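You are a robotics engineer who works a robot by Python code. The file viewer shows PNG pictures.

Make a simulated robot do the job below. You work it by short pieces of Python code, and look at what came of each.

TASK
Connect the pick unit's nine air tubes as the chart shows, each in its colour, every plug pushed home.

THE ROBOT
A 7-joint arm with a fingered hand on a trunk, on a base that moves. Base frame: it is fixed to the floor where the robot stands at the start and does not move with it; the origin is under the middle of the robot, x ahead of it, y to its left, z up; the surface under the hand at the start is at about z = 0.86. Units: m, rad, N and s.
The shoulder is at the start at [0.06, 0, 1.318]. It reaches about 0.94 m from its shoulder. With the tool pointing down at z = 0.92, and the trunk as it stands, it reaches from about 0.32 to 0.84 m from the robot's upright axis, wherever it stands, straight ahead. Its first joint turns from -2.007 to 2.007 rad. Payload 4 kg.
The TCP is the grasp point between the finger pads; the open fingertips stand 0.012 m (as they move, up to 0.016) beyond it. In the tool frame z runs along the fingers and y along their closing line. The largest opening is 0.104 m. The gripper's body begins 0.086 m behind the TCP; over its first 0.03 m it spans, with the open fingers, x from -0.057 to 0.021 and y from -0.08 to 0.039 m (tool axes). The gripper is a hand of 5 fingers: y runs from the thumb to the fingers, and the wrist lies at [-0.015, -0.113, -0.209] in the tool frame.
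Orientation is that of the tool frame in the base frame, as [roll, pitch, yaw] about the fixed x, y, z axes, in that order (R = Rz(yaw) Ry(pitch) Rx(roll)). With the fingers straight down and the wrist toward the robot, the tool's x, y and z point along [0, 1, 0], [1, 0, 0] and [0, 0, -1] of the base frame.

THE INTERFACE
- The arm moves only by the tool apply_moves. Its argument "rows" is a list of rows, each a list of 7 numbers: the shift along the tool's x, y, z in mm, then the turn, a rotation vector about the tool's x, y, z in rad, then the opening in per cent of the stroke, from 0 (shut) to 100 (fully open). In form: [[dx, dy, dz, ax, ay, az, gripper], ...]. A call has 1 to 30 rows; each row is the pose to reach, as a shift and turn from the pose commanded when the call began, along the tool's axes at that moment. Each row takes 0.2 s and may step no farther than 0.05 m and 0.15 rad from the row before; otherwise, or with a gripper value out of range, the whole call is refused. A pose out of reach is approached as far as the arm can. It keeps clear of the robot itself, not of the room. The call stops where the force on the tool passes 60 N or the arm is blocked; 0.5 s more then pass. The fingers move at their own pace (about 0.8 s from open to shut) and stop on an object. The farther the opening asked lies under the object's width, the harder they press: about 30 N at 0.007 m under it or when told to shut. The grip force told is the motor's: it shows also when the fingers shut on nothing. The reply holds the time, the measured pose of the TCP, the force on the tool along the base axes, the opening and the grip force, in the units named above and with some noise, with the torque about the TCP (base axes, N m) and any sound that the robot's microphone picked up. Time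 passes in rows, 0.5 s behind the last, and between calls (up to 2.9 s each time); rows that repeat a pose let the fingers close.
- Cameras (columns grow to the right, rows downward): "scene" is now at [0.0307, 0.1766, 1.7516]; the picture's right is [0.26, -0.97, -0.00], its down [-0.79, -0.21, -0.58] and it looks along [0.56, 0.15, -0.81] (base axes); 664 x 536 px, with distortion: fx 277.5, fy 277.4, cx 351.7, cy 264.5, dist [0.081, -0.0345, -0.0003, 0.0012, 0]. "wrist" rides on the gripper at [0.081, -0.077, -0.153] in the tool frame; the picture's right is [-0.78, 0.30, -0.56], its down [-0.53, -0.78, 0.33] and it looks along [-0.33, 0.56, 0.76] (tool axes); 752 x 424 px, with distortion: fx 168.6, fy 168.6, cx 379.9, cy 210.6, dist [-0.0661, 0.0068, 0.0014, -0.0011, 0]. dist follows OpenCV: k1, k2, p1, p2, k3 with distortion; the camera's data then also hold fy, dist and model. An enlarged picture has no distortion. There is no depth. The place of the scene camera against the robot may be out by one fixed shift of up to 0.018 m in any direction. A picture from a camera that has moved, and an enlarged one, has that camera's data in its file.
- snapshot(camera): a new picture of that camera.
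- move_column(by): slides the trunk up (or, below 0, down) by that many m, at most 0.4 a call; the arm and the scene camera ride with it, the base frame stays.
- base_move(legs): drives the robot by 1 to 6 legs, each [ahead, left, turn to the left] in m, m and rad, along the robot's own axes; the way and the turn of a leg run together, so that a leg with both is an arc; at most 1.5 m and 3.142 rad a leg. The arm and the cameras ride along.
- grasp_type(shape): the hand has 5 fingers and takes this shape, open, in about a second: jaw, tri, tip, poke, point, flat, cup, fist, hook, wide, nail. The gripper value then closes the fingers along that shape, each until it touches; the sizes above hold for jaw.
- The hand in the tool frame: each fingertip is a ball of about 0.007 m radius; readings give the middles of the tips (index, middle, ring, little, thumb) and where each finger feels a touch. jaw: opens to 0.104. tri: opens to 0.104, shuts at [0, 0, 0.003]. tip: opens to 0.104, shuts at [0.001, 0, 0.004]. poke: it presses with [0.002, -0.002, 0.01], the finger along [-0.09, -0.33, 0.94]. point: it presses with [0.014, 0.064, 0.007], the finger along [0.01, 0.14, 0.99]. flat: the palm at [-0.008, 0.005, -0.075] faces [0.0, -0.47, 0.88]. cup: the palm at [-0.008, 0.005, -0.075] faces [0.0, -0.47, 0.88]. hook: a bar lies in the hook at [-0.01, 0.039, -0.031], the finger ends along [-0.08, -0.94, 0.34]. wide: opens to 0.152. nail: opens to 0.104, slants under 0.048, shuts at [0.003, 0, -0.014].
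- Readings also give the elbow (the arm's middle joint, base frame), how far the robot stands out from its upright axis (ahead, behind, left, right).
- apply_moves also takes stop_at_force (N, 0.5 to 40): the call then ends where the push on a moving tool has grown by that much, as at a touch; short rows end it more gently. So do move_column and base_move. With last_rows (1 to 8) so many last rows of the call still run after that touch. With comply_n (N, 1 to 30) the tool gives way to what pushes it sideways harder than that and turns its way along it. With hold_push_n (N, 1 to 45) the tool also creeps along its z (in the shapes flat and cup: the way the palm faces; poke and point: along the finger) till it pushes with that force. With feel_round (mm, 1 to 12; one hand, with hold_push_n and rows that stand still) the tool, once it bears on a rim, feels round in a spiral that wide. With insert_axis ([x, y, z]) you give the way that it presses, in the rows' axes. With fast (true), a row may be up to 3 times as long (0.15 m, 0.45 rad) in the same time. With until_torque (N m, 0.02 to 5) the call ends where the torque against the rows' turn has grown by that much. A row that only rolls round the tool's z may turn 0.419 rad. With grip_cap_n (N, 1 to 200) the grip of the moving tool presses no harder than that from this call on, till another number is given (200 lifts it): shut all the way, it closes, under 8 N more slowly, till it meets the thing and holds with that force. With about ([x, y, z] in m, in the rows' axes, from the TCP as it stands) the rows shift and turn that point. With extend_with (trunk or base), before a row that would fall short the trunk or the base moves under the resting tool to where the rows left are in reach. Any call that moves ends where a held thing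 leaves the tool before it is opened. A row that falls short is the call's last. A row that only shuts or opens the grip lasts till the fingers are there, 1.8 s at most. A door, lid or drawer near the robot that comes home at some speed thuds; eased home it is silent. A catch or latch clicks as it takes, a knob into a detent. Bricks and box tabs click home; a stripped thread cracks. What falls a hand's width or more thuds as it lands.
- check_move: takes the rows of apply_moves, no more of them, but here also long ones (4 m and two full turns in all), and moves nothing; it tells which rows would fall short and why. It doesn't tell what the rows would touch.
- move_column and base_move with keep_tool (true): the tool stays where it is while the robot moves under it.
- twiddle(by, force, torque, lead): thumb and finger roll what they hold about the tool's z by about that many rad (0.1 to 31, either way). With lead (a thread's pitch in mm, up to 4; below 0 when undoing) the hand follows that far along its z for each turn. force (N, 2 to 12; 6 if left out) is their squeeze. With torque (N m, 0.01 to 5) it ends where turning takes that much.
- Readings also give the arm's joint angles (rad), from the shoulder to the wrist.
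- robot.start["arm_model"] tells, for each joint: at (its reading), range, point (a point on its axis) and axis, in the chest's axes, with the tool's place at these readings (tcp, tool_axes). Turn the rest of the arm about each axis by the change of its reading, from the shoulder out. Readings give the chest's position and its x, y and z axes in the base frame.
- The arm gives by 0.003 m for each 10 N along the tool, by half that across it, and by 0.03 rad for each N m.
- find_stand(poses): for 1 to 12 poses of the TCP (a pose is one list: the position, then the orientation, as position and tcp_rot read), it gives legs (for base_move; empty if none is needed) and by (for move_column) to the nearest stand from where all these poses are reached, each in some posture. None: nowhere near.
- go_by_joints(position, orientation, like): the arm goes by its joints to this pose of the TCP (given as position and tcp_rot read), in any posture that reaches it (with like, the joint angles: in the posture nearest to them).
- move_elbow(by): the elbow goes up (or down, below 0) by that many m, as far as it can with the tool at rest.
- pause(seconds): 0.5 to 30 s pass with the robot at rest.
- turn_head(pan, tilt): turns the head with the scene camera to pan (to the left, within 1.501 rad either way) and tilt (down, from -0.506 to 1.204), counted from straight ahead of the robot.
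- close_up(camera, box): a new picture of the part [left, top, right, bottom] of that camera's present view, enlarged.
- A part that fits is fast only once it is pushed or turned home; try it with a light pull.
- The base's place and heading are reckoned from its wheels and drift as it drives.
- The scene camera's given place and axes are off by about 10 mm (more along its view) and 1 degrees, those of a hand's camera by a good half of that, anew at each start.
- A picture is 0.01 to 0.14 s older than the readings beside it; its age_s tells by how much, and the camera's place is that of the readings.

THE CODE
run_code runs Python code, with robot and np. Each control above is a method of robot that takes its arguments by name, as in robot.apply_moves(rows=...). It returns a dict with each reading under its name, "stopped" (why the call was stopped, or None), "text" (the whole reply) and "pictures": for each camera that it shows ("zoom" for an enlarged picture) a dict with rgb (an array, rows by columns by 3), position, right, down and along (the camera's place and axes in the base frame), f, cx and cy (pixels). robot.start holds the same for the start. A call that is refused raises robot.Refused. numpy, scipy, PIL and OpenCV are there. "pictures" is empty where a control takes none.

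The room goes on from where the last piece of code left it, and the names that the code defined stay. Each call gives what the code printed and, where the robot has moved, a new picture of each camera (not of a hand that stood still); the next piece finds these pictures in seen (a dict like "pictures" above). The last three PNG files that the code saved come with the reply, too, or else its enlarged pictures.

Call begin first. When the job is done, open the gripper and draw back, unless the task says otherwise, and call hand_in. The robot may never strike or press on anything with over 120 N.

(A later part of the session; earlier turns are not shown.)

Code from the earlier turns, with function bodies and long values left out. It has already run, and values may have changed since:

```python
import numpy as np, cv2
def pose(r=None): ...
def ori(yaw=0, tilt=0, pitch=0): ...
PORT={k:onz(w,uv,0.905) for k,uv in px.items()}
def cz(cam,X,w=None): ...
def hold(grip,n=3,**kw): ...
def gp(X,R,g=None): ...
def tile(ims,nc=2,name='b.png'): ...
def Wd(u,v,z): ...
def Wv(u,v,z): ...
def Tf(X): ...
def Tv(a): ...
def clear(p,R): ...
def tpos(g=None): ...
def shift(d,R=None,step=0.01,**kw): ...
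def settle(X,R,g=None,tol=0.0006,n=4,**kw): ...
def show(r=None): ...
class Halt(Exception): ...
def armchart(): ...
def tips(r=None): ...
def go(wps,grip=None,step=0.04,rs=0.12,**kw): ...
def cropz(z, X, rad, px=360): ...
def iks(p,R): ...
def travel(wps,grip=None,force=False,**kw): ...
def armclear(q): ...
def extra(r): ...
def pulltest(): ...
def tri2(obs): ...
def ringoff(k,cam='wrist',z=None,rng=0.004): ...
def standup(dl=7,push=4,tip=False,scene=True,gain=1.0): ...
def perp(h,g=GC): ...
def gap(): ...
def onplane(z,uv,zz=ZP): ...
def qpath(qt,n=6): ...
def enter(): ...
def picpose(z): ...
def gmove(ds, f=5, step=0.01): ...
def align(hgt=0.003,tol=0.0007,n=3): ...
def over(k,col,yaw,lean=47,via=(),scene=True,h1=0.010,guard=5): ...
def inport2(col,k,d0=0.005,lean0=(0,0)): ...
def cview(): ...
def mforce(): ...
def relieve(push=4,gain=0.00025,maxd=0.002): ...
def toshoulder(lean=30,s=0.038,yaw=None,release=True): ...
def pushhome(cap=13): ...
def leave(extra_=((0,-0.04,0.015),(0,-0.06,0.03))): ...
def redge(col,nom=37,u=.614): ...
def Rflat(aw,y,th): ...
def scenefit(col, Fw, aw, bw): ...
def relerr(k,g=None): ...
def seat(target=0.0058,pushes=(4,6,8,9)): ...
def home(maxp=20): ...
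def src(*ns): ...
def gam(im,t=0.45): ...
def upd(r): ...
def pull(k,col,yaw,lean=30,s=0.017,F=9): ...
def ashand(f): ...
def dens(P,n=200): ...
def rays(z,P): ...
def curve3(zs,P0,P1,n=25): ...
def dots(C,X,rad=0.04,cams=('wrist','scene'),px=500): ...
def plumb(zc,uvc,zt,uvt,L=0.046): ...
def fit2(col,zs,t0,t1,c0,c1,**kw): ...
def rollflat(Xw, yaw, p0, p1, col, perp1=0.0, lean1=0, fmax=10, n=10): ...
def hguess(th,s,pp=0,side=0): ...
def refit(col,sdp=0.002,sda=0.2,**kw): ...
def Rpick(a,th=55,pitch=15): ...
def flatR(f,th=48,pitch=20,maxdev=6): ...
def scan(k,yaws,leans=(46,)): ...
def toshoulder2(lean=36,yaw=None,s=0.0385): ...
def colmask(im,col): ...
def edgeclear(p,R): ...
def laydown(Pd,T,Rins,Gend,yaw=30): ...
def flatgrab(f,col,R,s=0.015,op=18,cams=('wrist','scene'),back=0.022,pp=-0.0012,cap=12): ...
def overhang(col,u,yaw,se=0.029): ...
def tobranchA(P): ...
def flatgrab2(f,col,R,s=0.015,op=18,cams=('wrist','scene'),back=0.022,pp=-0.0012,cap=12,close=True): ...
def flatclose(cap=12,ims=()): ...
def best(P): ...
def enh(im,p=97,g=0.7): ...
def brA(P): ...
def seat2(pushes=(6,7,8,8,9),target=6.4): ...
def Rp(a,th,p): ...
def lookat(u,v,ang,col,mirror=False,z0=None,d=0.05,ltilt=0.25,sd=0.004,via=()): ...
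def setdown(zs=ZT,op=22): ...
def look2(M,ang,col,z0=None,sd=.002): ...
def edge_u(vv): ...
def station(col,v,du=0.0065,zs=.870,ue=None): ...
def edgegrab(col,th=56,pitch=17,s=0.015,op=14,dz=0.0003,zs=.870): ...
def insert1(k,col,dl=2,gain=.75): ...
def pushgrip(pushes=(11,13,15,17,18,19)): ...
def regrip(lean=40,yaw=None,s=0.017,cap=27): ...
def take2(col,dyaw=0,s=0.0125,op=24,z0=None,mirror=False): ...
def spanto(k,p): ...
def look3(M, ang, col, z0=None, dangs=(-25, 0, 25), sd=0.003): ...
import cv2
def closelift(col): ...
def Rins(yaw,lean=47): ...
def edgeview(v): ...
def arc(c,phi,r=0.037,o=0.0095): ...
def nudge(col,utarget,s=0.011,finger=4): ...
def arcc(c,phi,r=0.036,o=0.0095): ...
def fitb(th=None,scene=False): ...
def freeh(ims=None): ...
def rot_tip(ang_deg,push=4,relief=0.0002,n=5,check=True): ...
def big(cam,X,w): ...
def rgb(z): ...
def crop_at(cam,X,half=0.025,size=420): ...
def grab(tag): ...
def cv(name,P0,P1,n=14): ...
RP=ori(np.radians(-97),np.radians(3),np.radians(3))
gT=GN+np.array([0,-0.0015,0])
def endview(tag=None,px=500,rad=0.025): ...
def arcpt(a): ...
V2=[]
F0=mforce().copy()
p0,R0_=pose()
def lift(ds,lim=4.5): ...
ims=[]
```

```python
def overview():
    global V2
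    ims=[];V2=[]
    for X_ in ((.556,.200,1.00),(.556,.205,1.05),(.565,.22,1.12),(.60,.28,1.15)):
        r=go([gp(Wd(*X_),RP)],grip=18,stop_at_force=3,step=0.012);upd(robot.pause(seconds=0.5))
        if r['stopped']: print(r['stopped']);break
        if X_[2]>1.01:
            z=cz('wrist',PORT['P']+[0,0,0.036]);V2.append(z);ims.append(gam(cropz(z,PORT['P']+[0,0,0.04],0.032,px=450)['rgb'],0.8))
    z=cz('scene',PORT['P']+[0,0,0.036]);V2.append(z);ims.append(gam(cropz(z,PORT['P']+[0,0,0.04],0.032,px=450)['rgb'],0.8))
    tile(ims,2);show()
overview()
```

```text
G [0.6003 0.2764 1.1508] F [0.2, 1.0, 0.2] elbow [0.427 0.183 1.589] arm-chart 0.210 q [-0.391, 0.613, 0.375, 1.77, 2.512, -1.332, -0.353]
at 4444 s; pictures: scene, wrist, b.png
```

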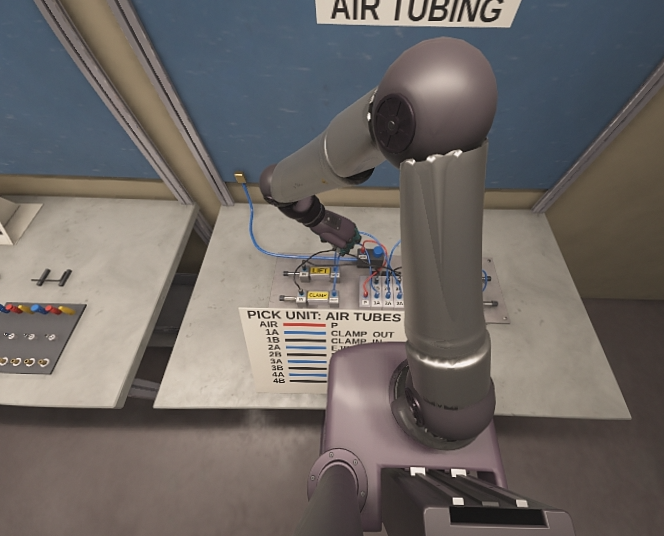

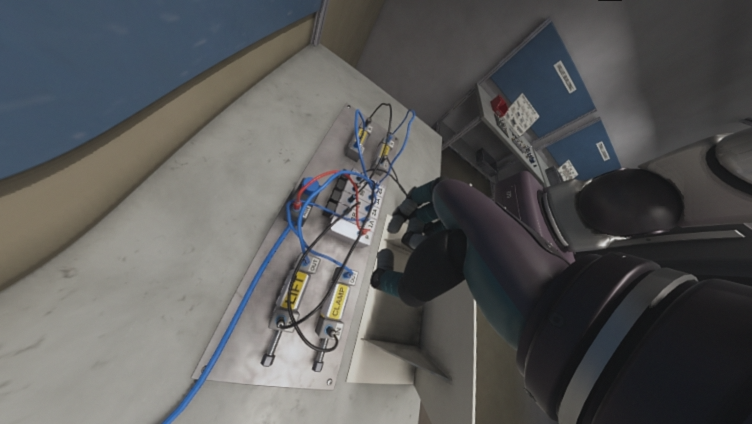

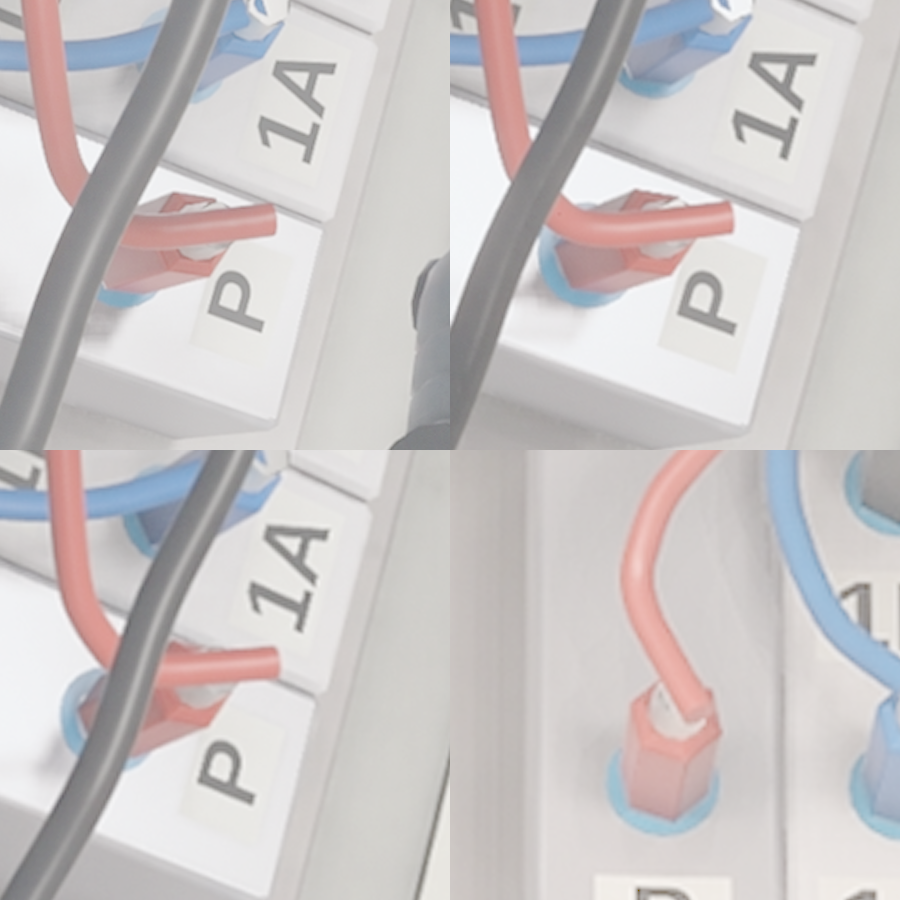

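```python
Cc=Wd(.60,.18,.975)
zA=cropz(cz('wrist',Cc),Cc,0.075,px=750);zB=cropz(cz('scene',Cc),Cc,0.075,px=750)
tile([zA['rgb'],zB['rgb']],2)
```

```text
at 4444 s; pictures: b.png
```

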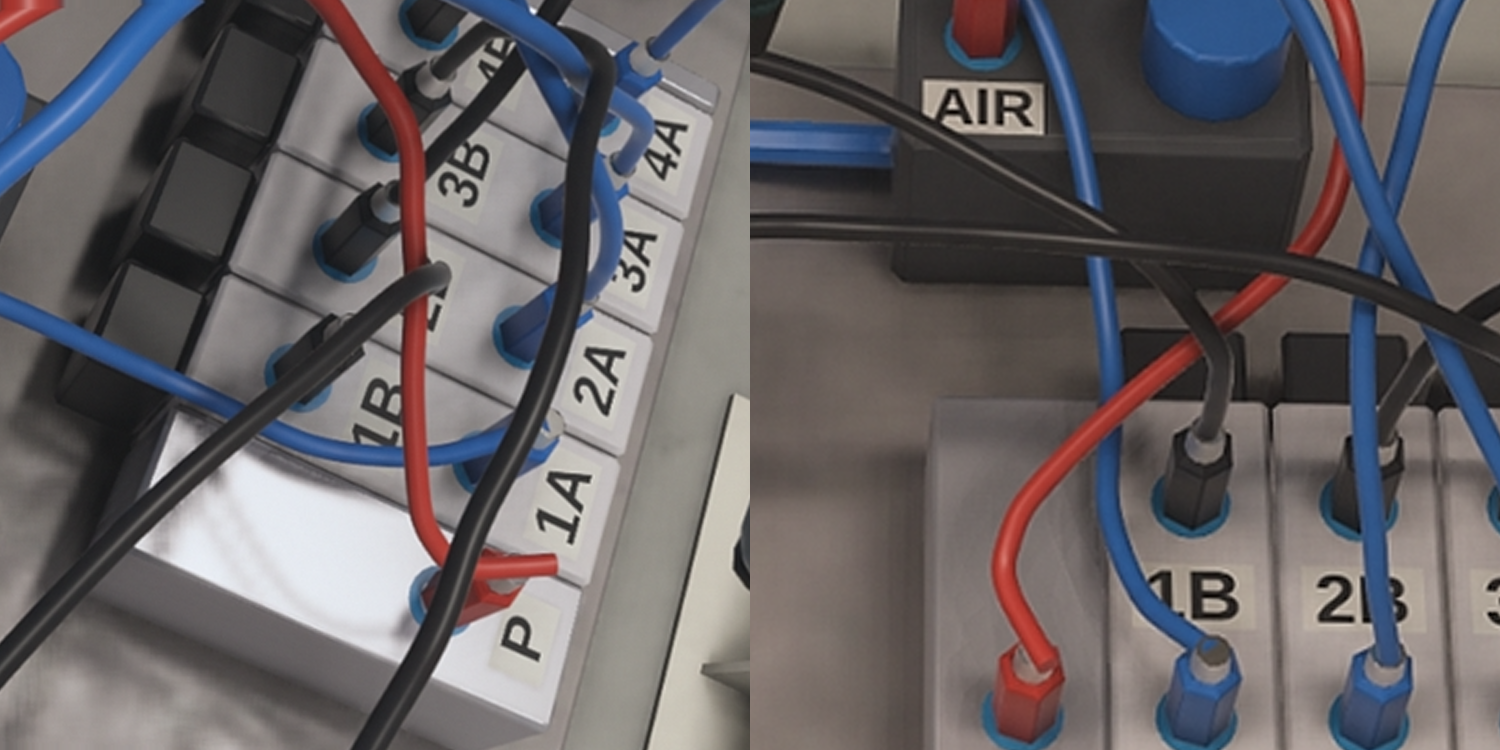

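```python
Xr,D=curve3([zA,zB],[(556,565),(500,568),(455,563),(425,535),(416,470),(415,350),(415,250),(412,170),(400,110),(360,50),(325,2)],[(298,662),(272,620),(252,570),(262,525),(310,465),(380,400),(450,342),(520,285),(575,225),(598,150),(602,60),(590,2)],n=22)
s=np.r_[0,np.cumsum(np.linalg.norm(np.diff(Xr,axis=0),axis=1))]
print(np.c_[Xr.round(4),(D*1000).round(1),(s*1000).round(0)])
Xb,D=curve3([zA,zB],[(440,272),(400,297),(330,355),(240,425),(120,535),(2,660)],[(468,375),(460,335),(420,290),(340,220),(200,145),(80,90),(2,65)],n=10)
print(np.c_[Xb.round(4),(D*1000).round(1)])
```

```text
[[  0.5446   0.1944   0.9583   0.6      0.    ]
 [  0.5483   0.1939   0.9498   0.4      9.    ]
 [  0.5617   0.2042   0.9658   0.      33.    ]
 [  0.5667   0.2037   0.9598   0.      40.    ]
 [  0.5734   0.2018   0.9596   0.1     47.    ]
 [  0.5789   0.198    0.9626   0.      55.    ]
 [  0.5828   0.1932   0.967    0.      62.    ]
 [  0.5864   0.1883   0.9715   0.1     70.    ]
 [  0.5898   0.1835   0.9755   0.1     77.    ]
 [  0.5931   0.1786   0.9791   0.2     84.    ]
 [  0.5962   0.1738   0.9825   0.      90.    ]
 [  0.5994   0.1688   0.986    0.2     97.    ]
 [  0.6024   0.164    0.9892   0.     104.    ]
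 [  0.6054   0.1591   0.9924   0.2    110.    ]
 [  0.6086   0.1542   0.9957   0.2    117.    ]
 [  0.6119   0.1495   0.9989   0.2    124.    ]
 [  0.6156   0.1453   1.0022   0.1    130.    ]
 [  0.6201   0.1419   1.0058   0.2    137.    ]
 [  0.6255   0.1398   1.0088   0.1    143.    ]
 [  0.6316   0.1386   1.0118   0.     150.    ]
 [  0.6376   0.1379   1.0151   0.1    157.    ]
 [  0.6435   0.1382   1.0205   0.1    165.    ]]
[[ 0.5997  0.1652  0.9965  1.3   ]
 [ 0.6108  0.1829  1.0079  0.1   ]
 [ 0.6186  0.1987  1.0151  0.    ]
 [ 0.6246  0.2098  1.0152  0.    ]
 [ 0.6304  0.2201  1.0144  0.    ]
 [ 0.6356  0.2306  1.0147  0.1   ]
 [ 0.6402  0.2411  1.0151  0.1   ]
 [ 0.6442  0.251   1.0146  0.1   ]
 [ 0.6479  0.2576  1.0093  3.9   ]
 [ 0.6516  0.2614  1.0007 11.8   ]]
at 4444 s; pictures: none, as the robot has not moved
```

```python
def descend(Xg,via_u=.557):
    travel([gp(Wd(via_u,.204,1.12),RP)],grip=18,stop_at_force=4,step=0.02)
    for X_ in ((via_u,.203,1.04),(via_u+.003,Xg[1],.995),(Xg[0],Xg[1],Xg[2]+.024),Xg):
        r=go([gp(Wd(*X_),RP,gT)],grip=18,stop_at_force=3,step=0.008)
        if r['stopped']: show();raise Halt(r['stopped'])
    settle(Wd(*Xg),RP,g=gT,stop_at_force=3,tol=0.001,n=2);print(Tf(tpos(gT)).round(4))
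def wide(rad=0.06,px=500,C=(.585,.19,.975)):
    C=Wd(*C);return gam(cropz(cz('wrist',C),C,rad,px=px)['rgb'],0.7)
descend((.574,.2008,.953))
upd(robot.pause(seconds=0.6));F0=mforce().copy();ims=[wide()]
hold(0,4,grip_cap_n=12);hold(0,3);tips();print(gap(),Tv(mforce()-F0).round(2));ims.append(wide())
def eye(Xs,lim=4.5):
    for X_ in Xs:
        r=go([gp(Wd(*X_),RP,gT)],grip=0,step=0.003,stop_at_force=3.5);hold(0,3);f=mforce()-F0
        print(X_,r['stopped'],extra(r),Tv(f).round(2),'gap %.1f'%gap(),Tf(tpos(gT)).round(4));ims.append(wide())
        if r['stopped'] or np.linalg.norm(f)>lim: break
eye([(.586,.192,.964)])
tile(ims,3)
```

```text
[0.5743 0.2007 0.9534]
w 0.0 gf 12.2 F [0.3, 0.9, 1.1] i [4.8, 2.6, -14.8] t [3.2, -7.5, -15.9] touch None None 
10.284940447080869 [ 1.2   0.37 -0.09]
(0.586, 0.192, 0.964) None [] [ 0.68  0.17 -0.65] gap 8.7 [0.5876 0.1937 0.962 ]
at 4464 s; pictures: scene, wrist, b.png
```

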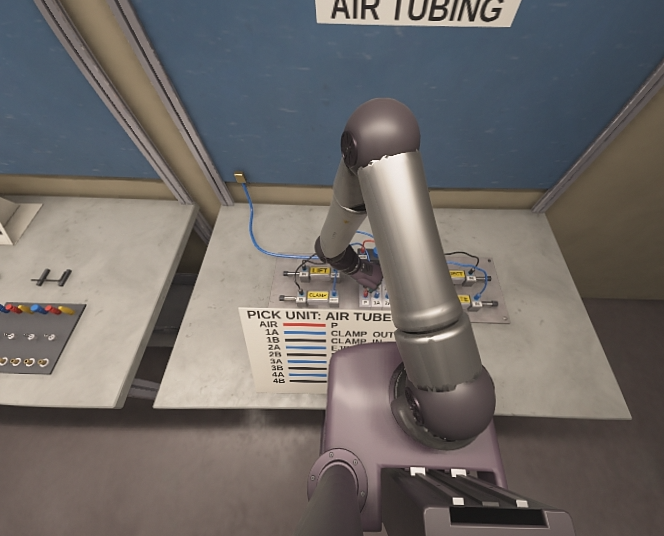

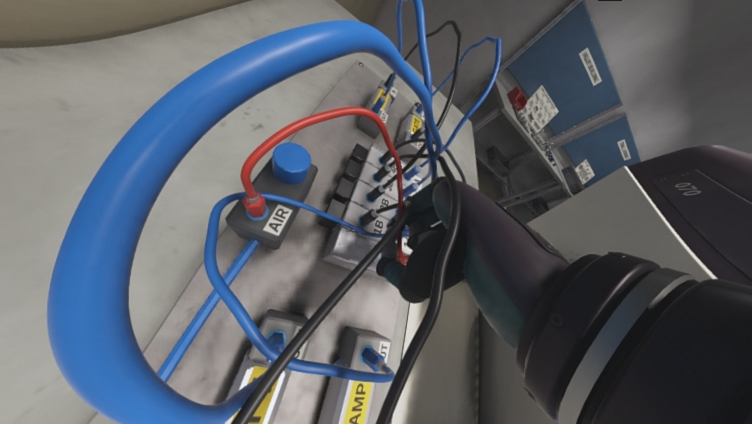

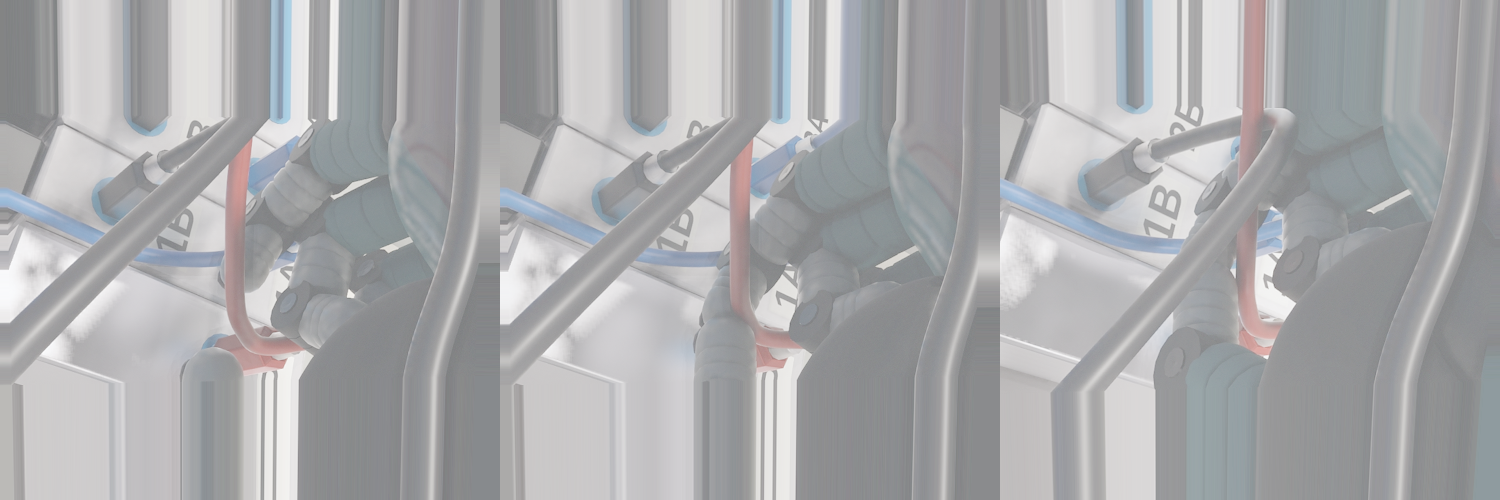

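```python
def wide(rad=0.06,px=500,C=(.585,.19,.98)):
    C=Wd(*C);return gam(cropz(cz('wrist',C,w=260),C,rad,px=px)['rgb'],0.75)
ims=[]
eye([(.585,.196,.978),(.582,.200,.990),(.577,.204,1.002)])
tile(ims,3)
```

```text
(0.585, 0.196, 0.978) None [] [-0.46  0.32 -1.74] gap 7.9 [0.5858 0.1955 0.9793]
(0.582, 0.2, 0.99) None [] [-0.07  0.19 -2.54] gap 7.9 [0.5813 0.2009 0.9876]
(0.577, 0.204, 1.002) None [] [ 0.21 -0.35 -0.4 ] gap 7.9 [0.5769 0.2059 1.0017]
at 4474 s; pictures: scene, wrist, b.png
```

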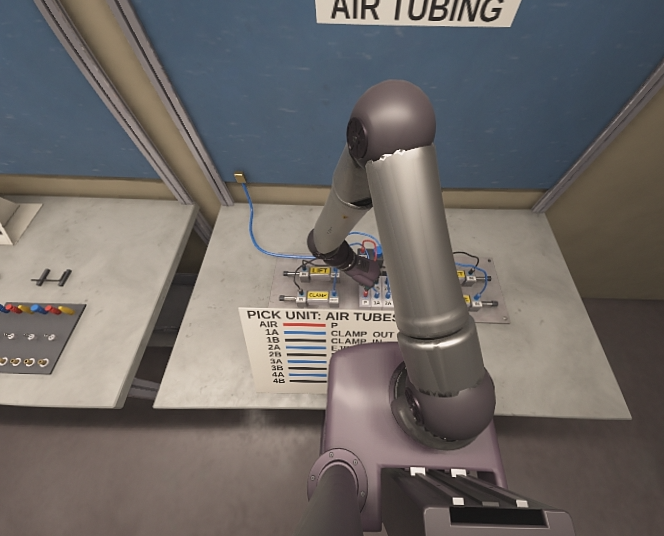

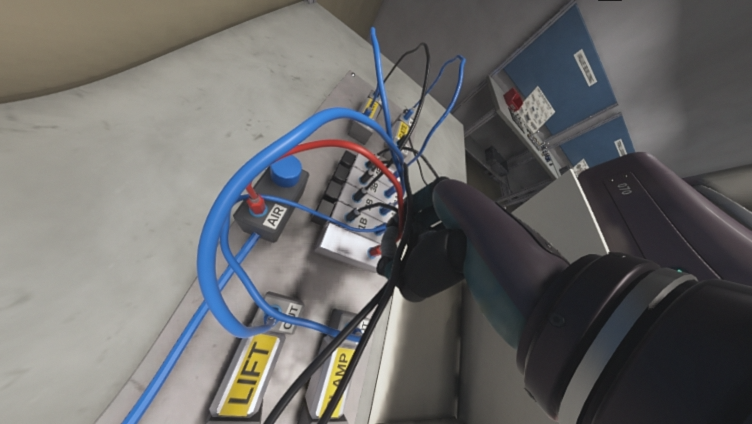

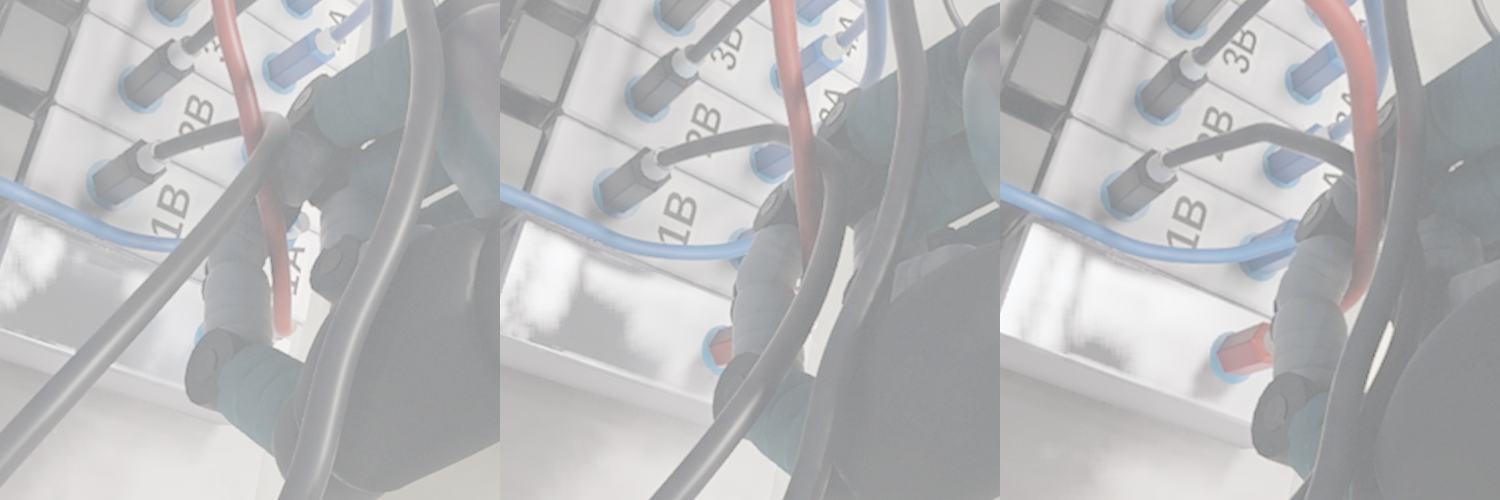

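```python
ims=[]
eye([(.574,.205,1.012),(.570,.205,1.022),(.567,.205,1.030)])
tile(ims,3)
```

```text
(0.574, 0.205, 1.012) stopped in row 4: the force on the tool changed by as much as was asked; the commanded pose now lies on the row's line, as far along as the tool got [] [ 0.6   0.28 -0.97] gap 7.9 [0.5761 0.2038 1.0038]
at 4476 s; pictures: scene, wrist, b.png
```

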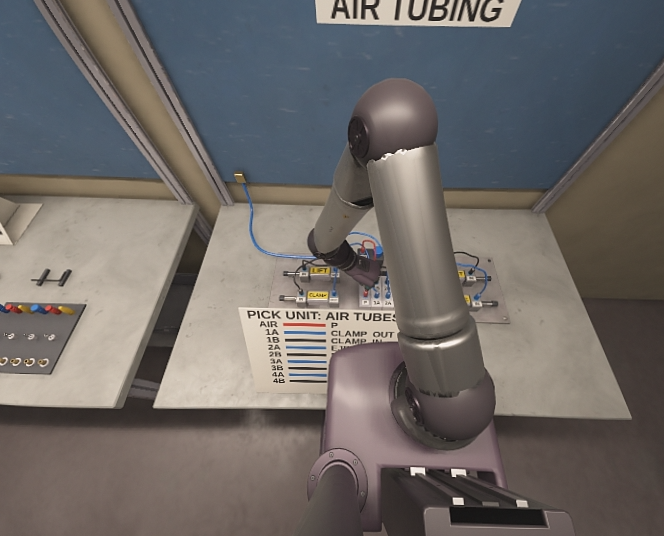

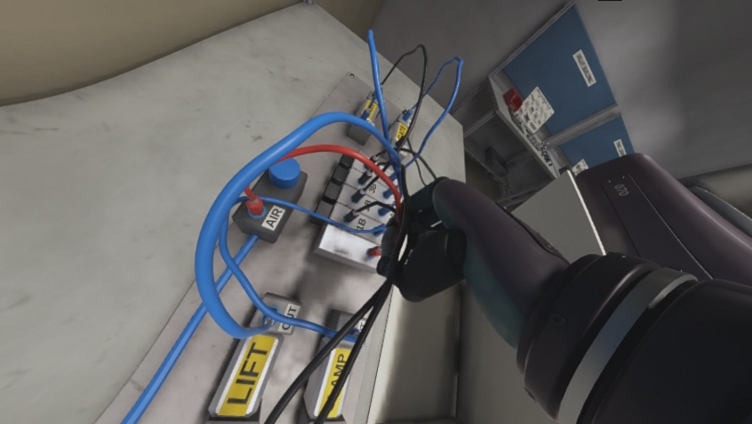

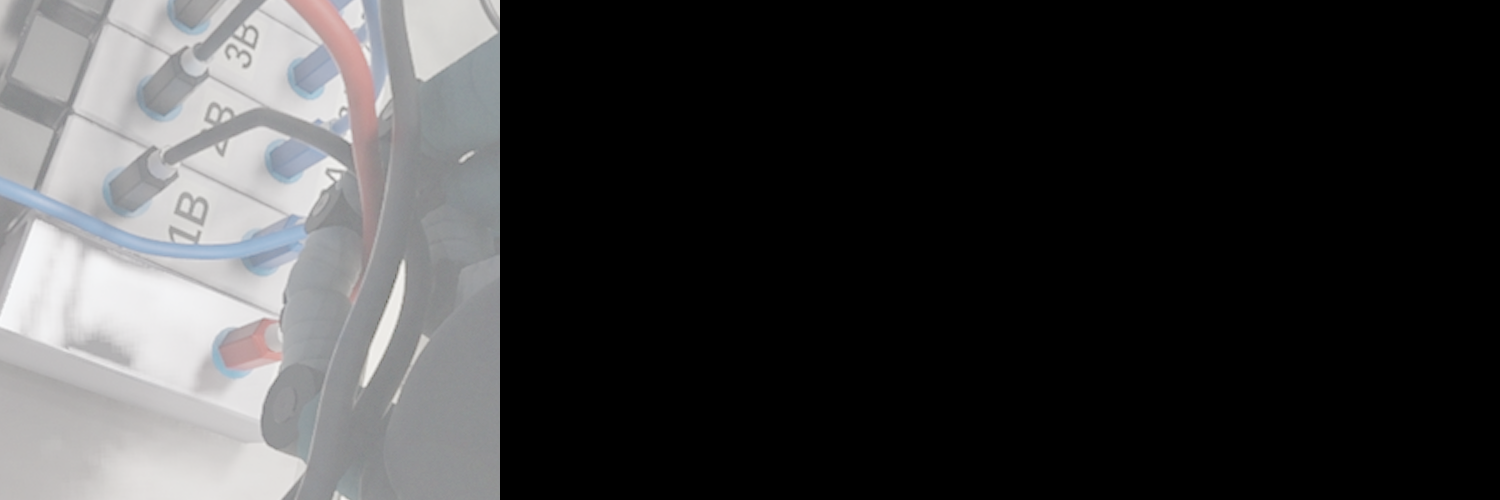

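```python
ims=[]
eye([(.568,.202,1.004),(.563,.200,1.003)])
hold(20,6);print(Tv(mforce()-F0).round(2));ims.append(wide())
tile(ims,3)
```

```text
(0.568, 0.202, 1.004) None [] [ 0.74  0.12 -1.32] gap 7.9 [0.5681 0.2016 1.0046]
(0.563, 0.2, 1.003) None [] [ 0.41  0.31 -0.24] gap 7.9 [0.5628 0.2012 1.0018]
[ 0.8   0.61 -0.31]
at 4482 s; pictures: scene, wrist, b.png
```

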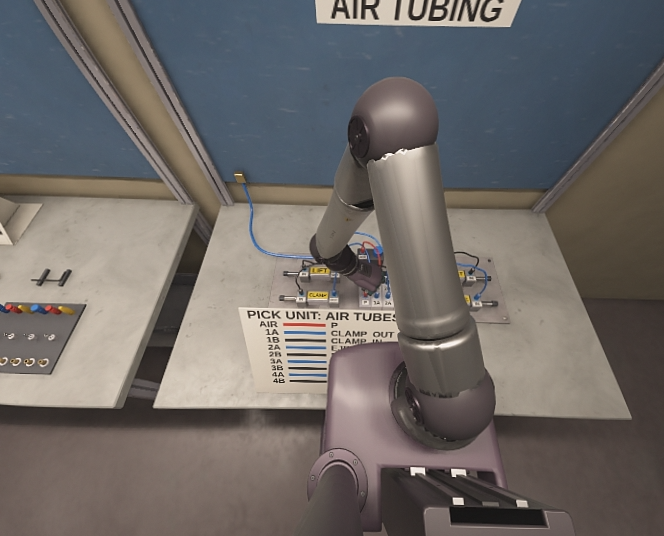

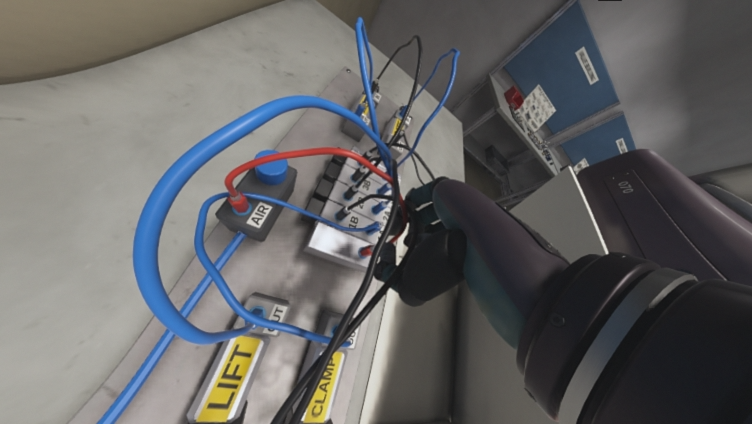

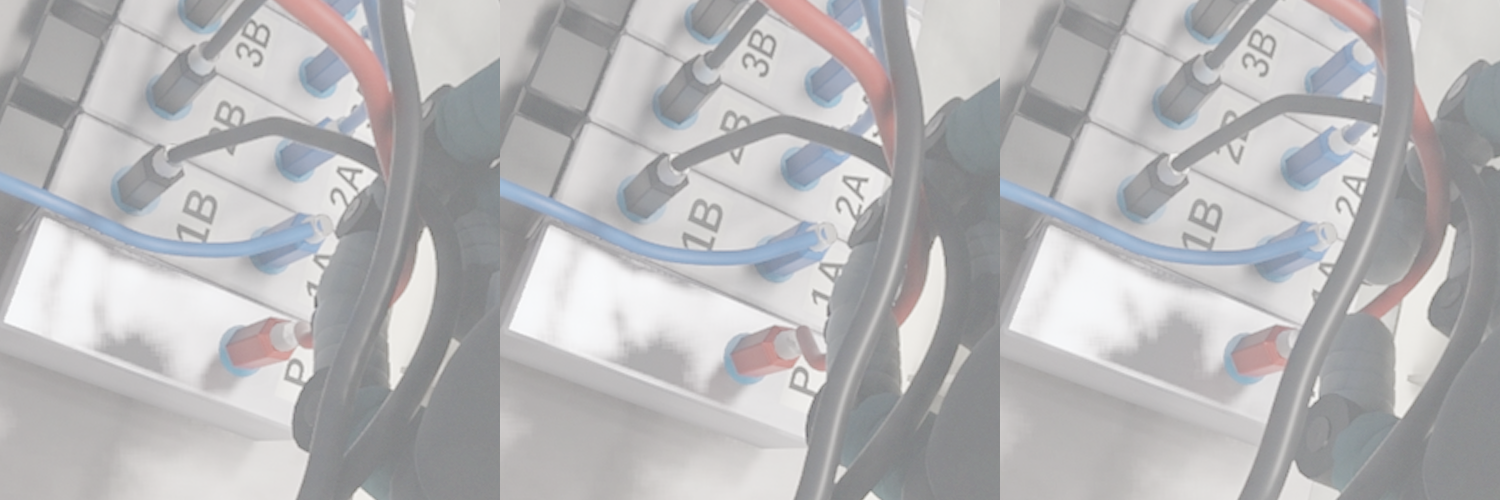

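```python
ims=[]
hold(30,4);ims.append(wide())
for d in ((-0.008,-0.002,0),(-0.008,0,0.002)):
    r=shift(Wv(*d),step=0.003,stop_at_force=3);hold(30,3);print(r['stopped'],Tv(mforce()-F0).round(2),clear(*pose()),armchart());ims.append(wide())
    if r['stopped']: break
tile(ims,3)
```

```text
None [ 1.2   0.69 -1.11] {'chart': 0.058, 'wall': 0.3, 'table': 0.134, 'unit': 0.077, 'plugs': 0.042} 0.074
None [ 1.52  1.2  -1.43] {'chart': 0.05, 'wall': 0.308, 'table': 0.136, 'unit': 0.079, 'plugs': 0.044} 0.07
at 4488 s; pictures: scene, wrist, b.png
```

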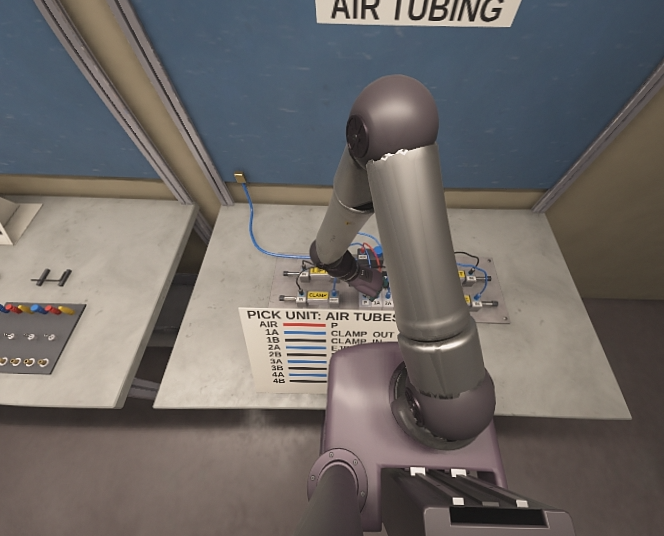

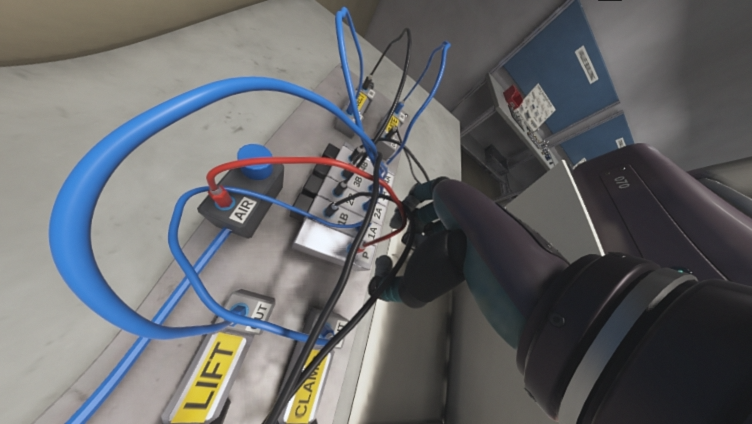

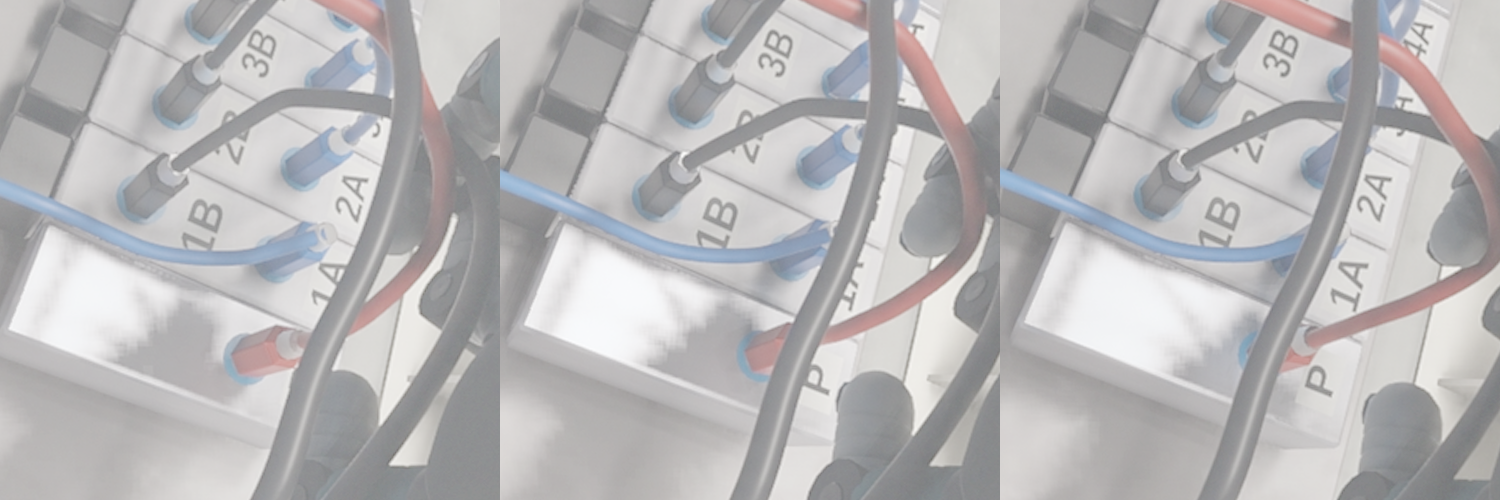

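```python
ims=[]
r=shift(Wv(0.008,0,-0.003),step=0.003,stop_at_force=3);hold(30,3);print(r['stopped'],Tv(mforce()-F0).round(2));ims.append(wide(C=(.575,.19,.985)))
hold(42,4);print(Tv(mforce()-F0).round(2));ims.append(wide(C=(.575,.19,.985)))
if np.linalg.norm(mforce()-F0)<3.5:
    hold(54,4);print(Tv(mforce()-F0).round(2));ims.append(wide(C=(.575,.19,.985)))
tile(ims,3)
```

```text
None [ 0.74  0.43 -0.27]
[ 0.4   0.06 -0.11]
[ 0.31  0.06 -0.27]
at 4492 s; pictures: scene, wrist, b.png
```

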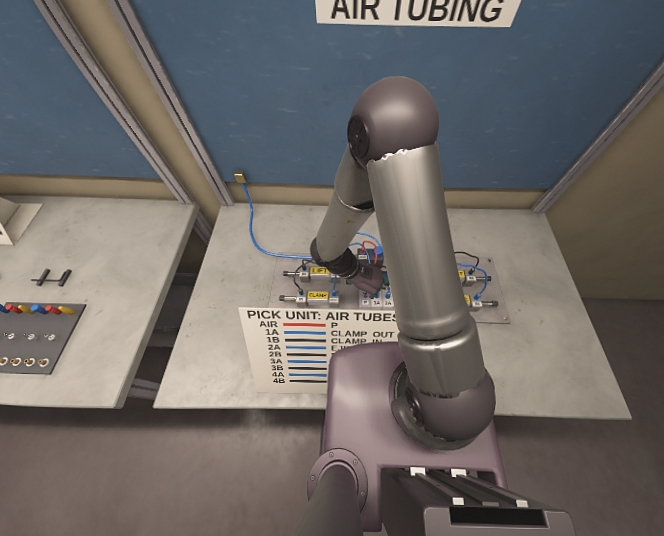

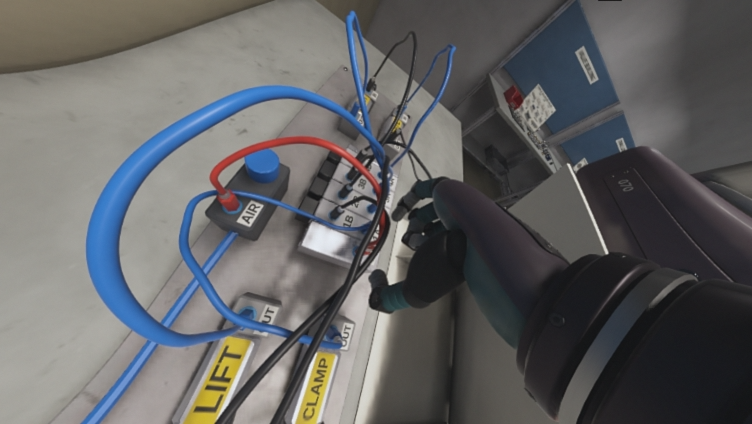

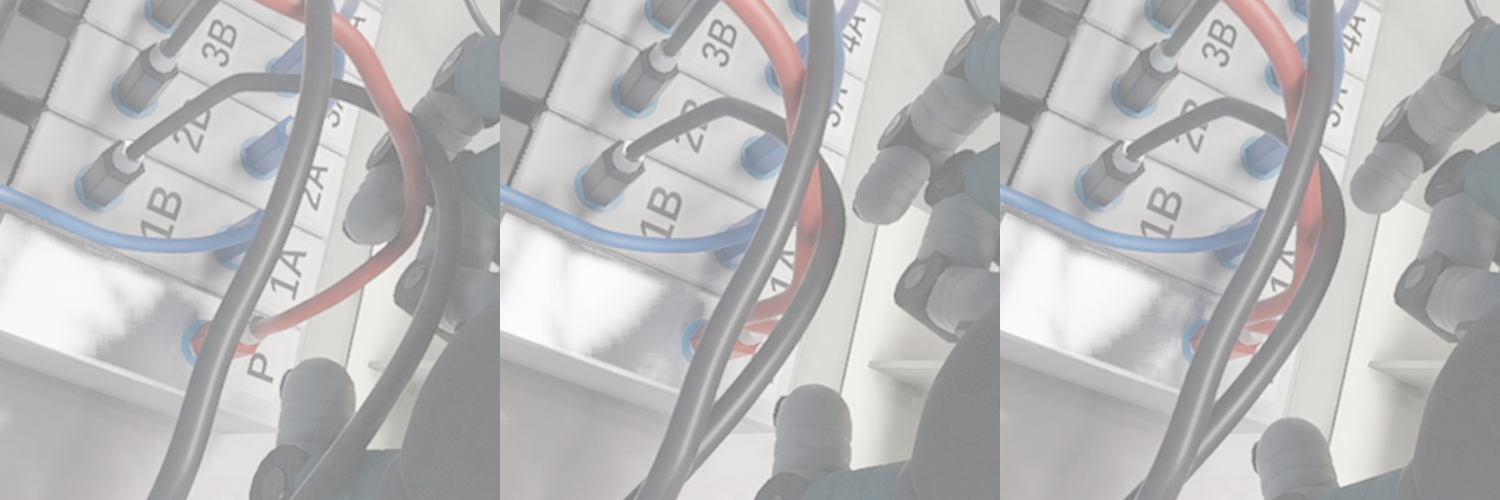

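```python
def overview(g=18,first=(.553,.200,1.02)):
    global V2
    ims=[];V2=[]
    for X_ in (first,(.553,.205,1.06),(.565,.22,1.13),(.60,.28,1.15)):
        r=go([gp(Wd(*X_),RP)],grip=g,stop_at_force=3,step=0.012);upd(robot.pause(seconds=0.5))
        if r['stopped']: print(r['stopped']);break
        if X_[2]>1.03:
            z=cz('wrist',PORT['P']+[0,0,0.05]);V2.append(z);ims.append(gam(cropz(z,PORT['P']+[0,0,0.05],0.04,px=450)['rgb'],0.85))
    z=cz('scene',PORT['P']+[0,0,0.05]);V2.append(z);ims.append(gam(cropz(z,PORT['P']+[0,0,0.05],0.04,px=450)['rgb'],0.85))
    tile(ims,2);show()
overview(54)
```

```text
G [0.5995 0.2793 1.149 ] F [-0.2, 0.0, 0.1] elbow [0.429 0.183 1.589] arm-chart 0.209 q [-0.394, 0.614, 0.382, 1.766, 2.508, -1.339, -0.353]
at 4505 s; pictures: scene, wrist, b.png
```

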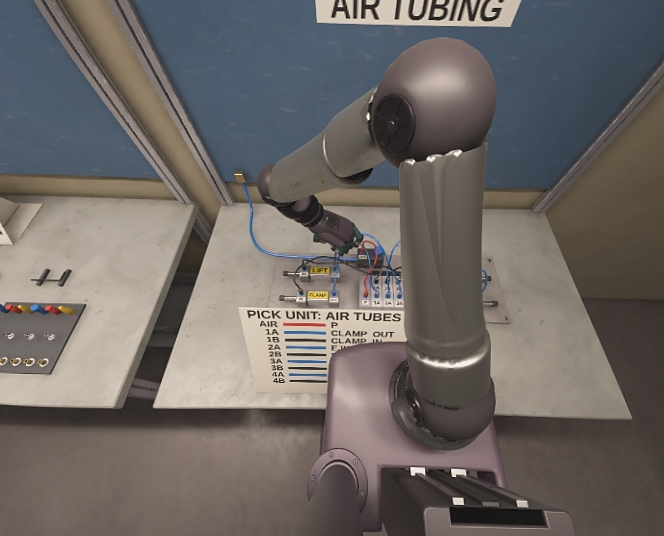

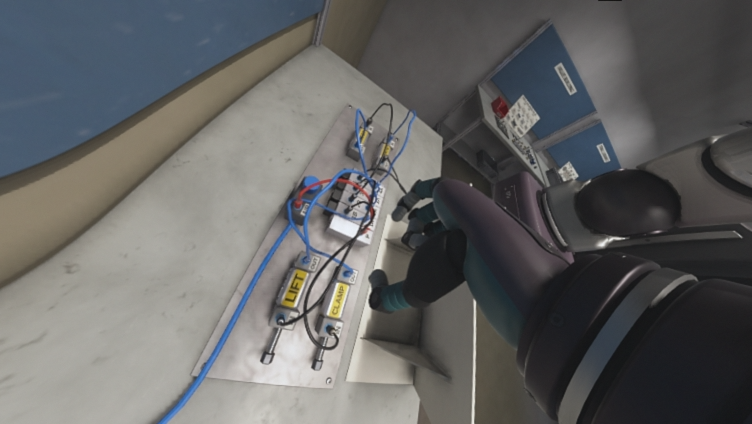

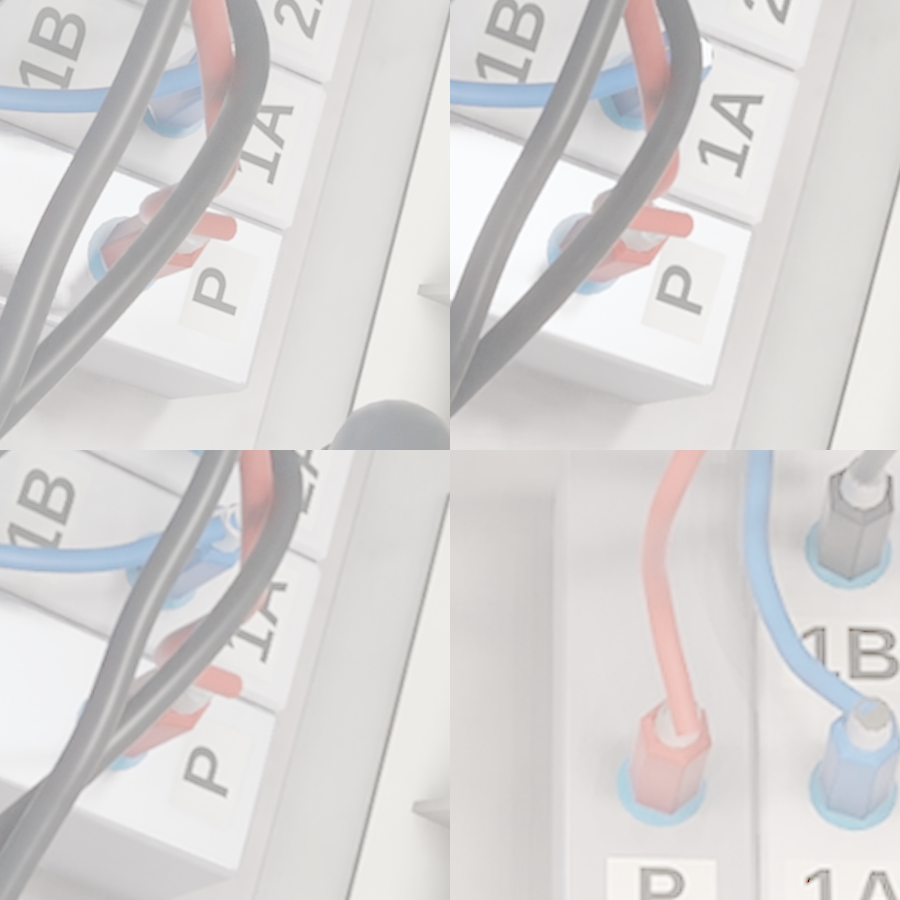

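```python
Cc=Wd(.62,.19,1.0)
zA=cropz(cz('wrist',Cc,w=170),Cc,0.10,px=750);zB=cropz(cz('scene',Cc),Cc,0.10,px=750)
tile([zA['rgb'],zB['rgb']],2)
```

```text
at 4505 s; pictures: b.png
```

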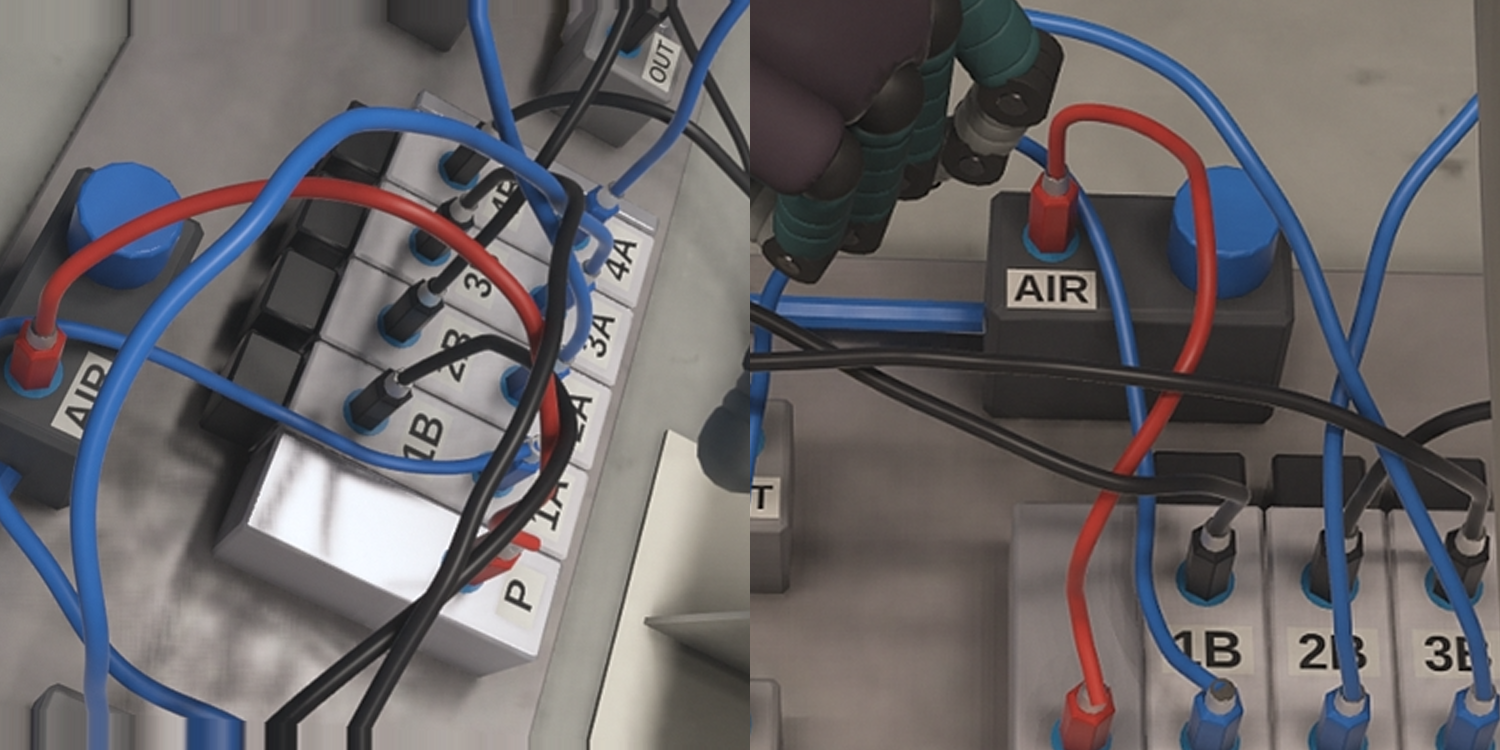

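```python
ims=[]
for k in ('CI','CO','LI','LO','AIR','A1','A2','A3','A4','B1','B2','B3'):
    X_=PORT[k]+[0,0,0.036];im=gam(cropz(cz('wrist',X_),X_,0.022,px=300)['rgb'],0.9).copy();cv2.putText(im,k,(5,25),0,0.9,(255,255,0),2);ims.append(im)
tile(ims,4)
```

```text
at 4505 s; pictures: b.png
```

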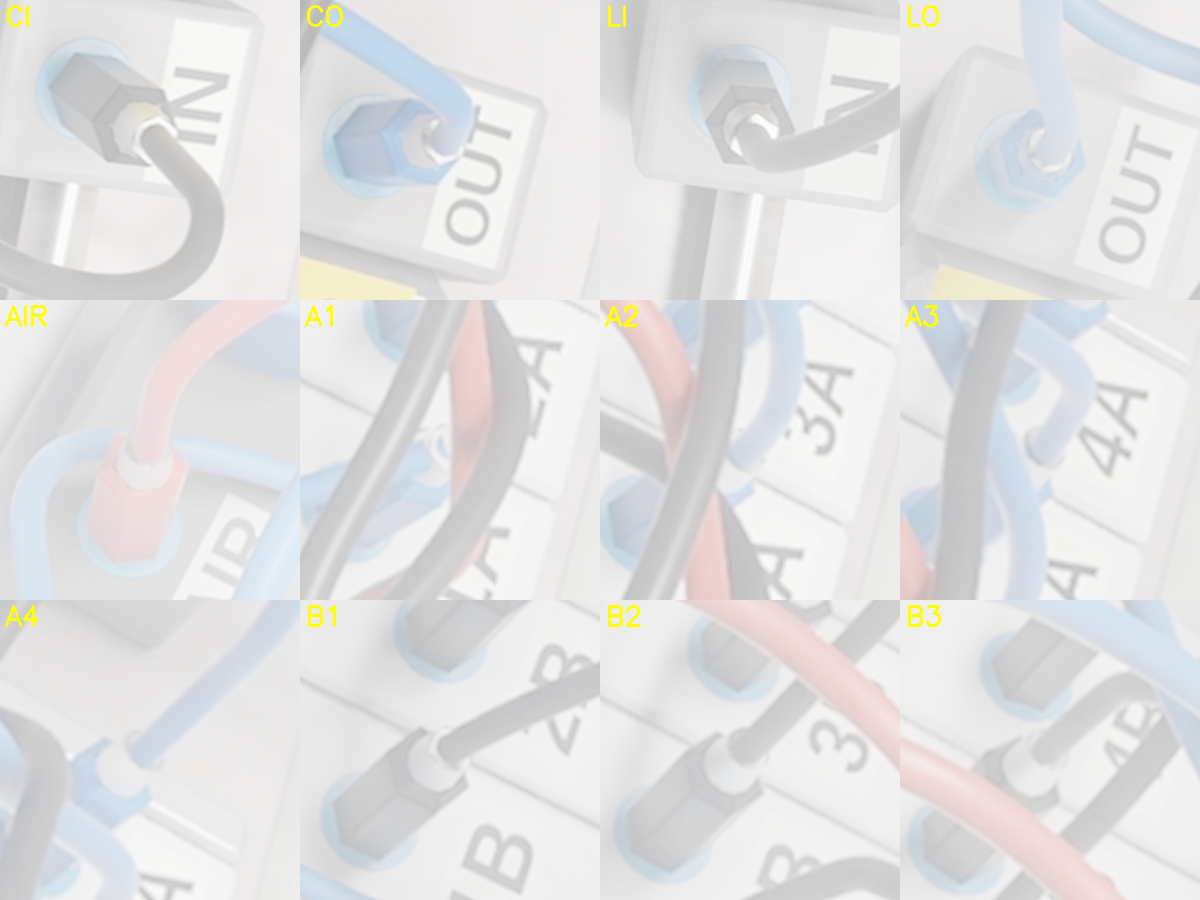

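```python
RQ=ori(np.radians(-97),np.radians(12),np.radians(3))
for X_ in ((.566,.2,.978),(.535,.2,.985)):
    P=gp(Wd(*X_),RQ,gT);S=[q for q in iks(*P) if q[5]<0 and q[4]>0];q=min(S,key=lambda q:abs(q[2]-.2));print(clear(*P),armclear(q),Tf(P[0]+RQ@[0.081,-0.077,-0.153]).round(3))
# a view from the left side
r=go([gp(Wd(.52,.36,1.16),RP)],grip=22,stop_at_force=3,step=0.015);print(r['stopped']);upd(robot.pause(seconds=0.5));show()
Cc=Wd(.565,.198,.985)
zA=cropz(cz('wrist',Cc),Cc,0.055,px=700);zB=cropz(cz('scene',Cc),Cc,0.055,px=700)
tile([zA['rgb'],zB['rgb']],2)
```

```text
{'chart': 0.046, 'wall': 0.314, 'table': 0.11, 'unit': 0.053, 'plugs': 0.02} (array([0.468, 0.27 , 1.514]), np.float64(0.041)) [0.621 0.262 1.133]
{'chart': 0.016, 'wall': 0.345, 'table': 0.117, 'unit': 0.06, 'plugs': 0.029} (array([0.453, 0.276, 1.524]), np.float64(0.022)) [0.59  0.262 1.14 ]
None
G [0.5198 0.361  1.1608] F [0.3, 0.3, -0.5] elbow [0.411 0.217 1.588] arm-chart 0.195 q [-0.576, 0.616, 0.482, 1.747, 2.611, -1.44, -0.145]
at 4510 s; pictures: scene, wrist, b.png
```

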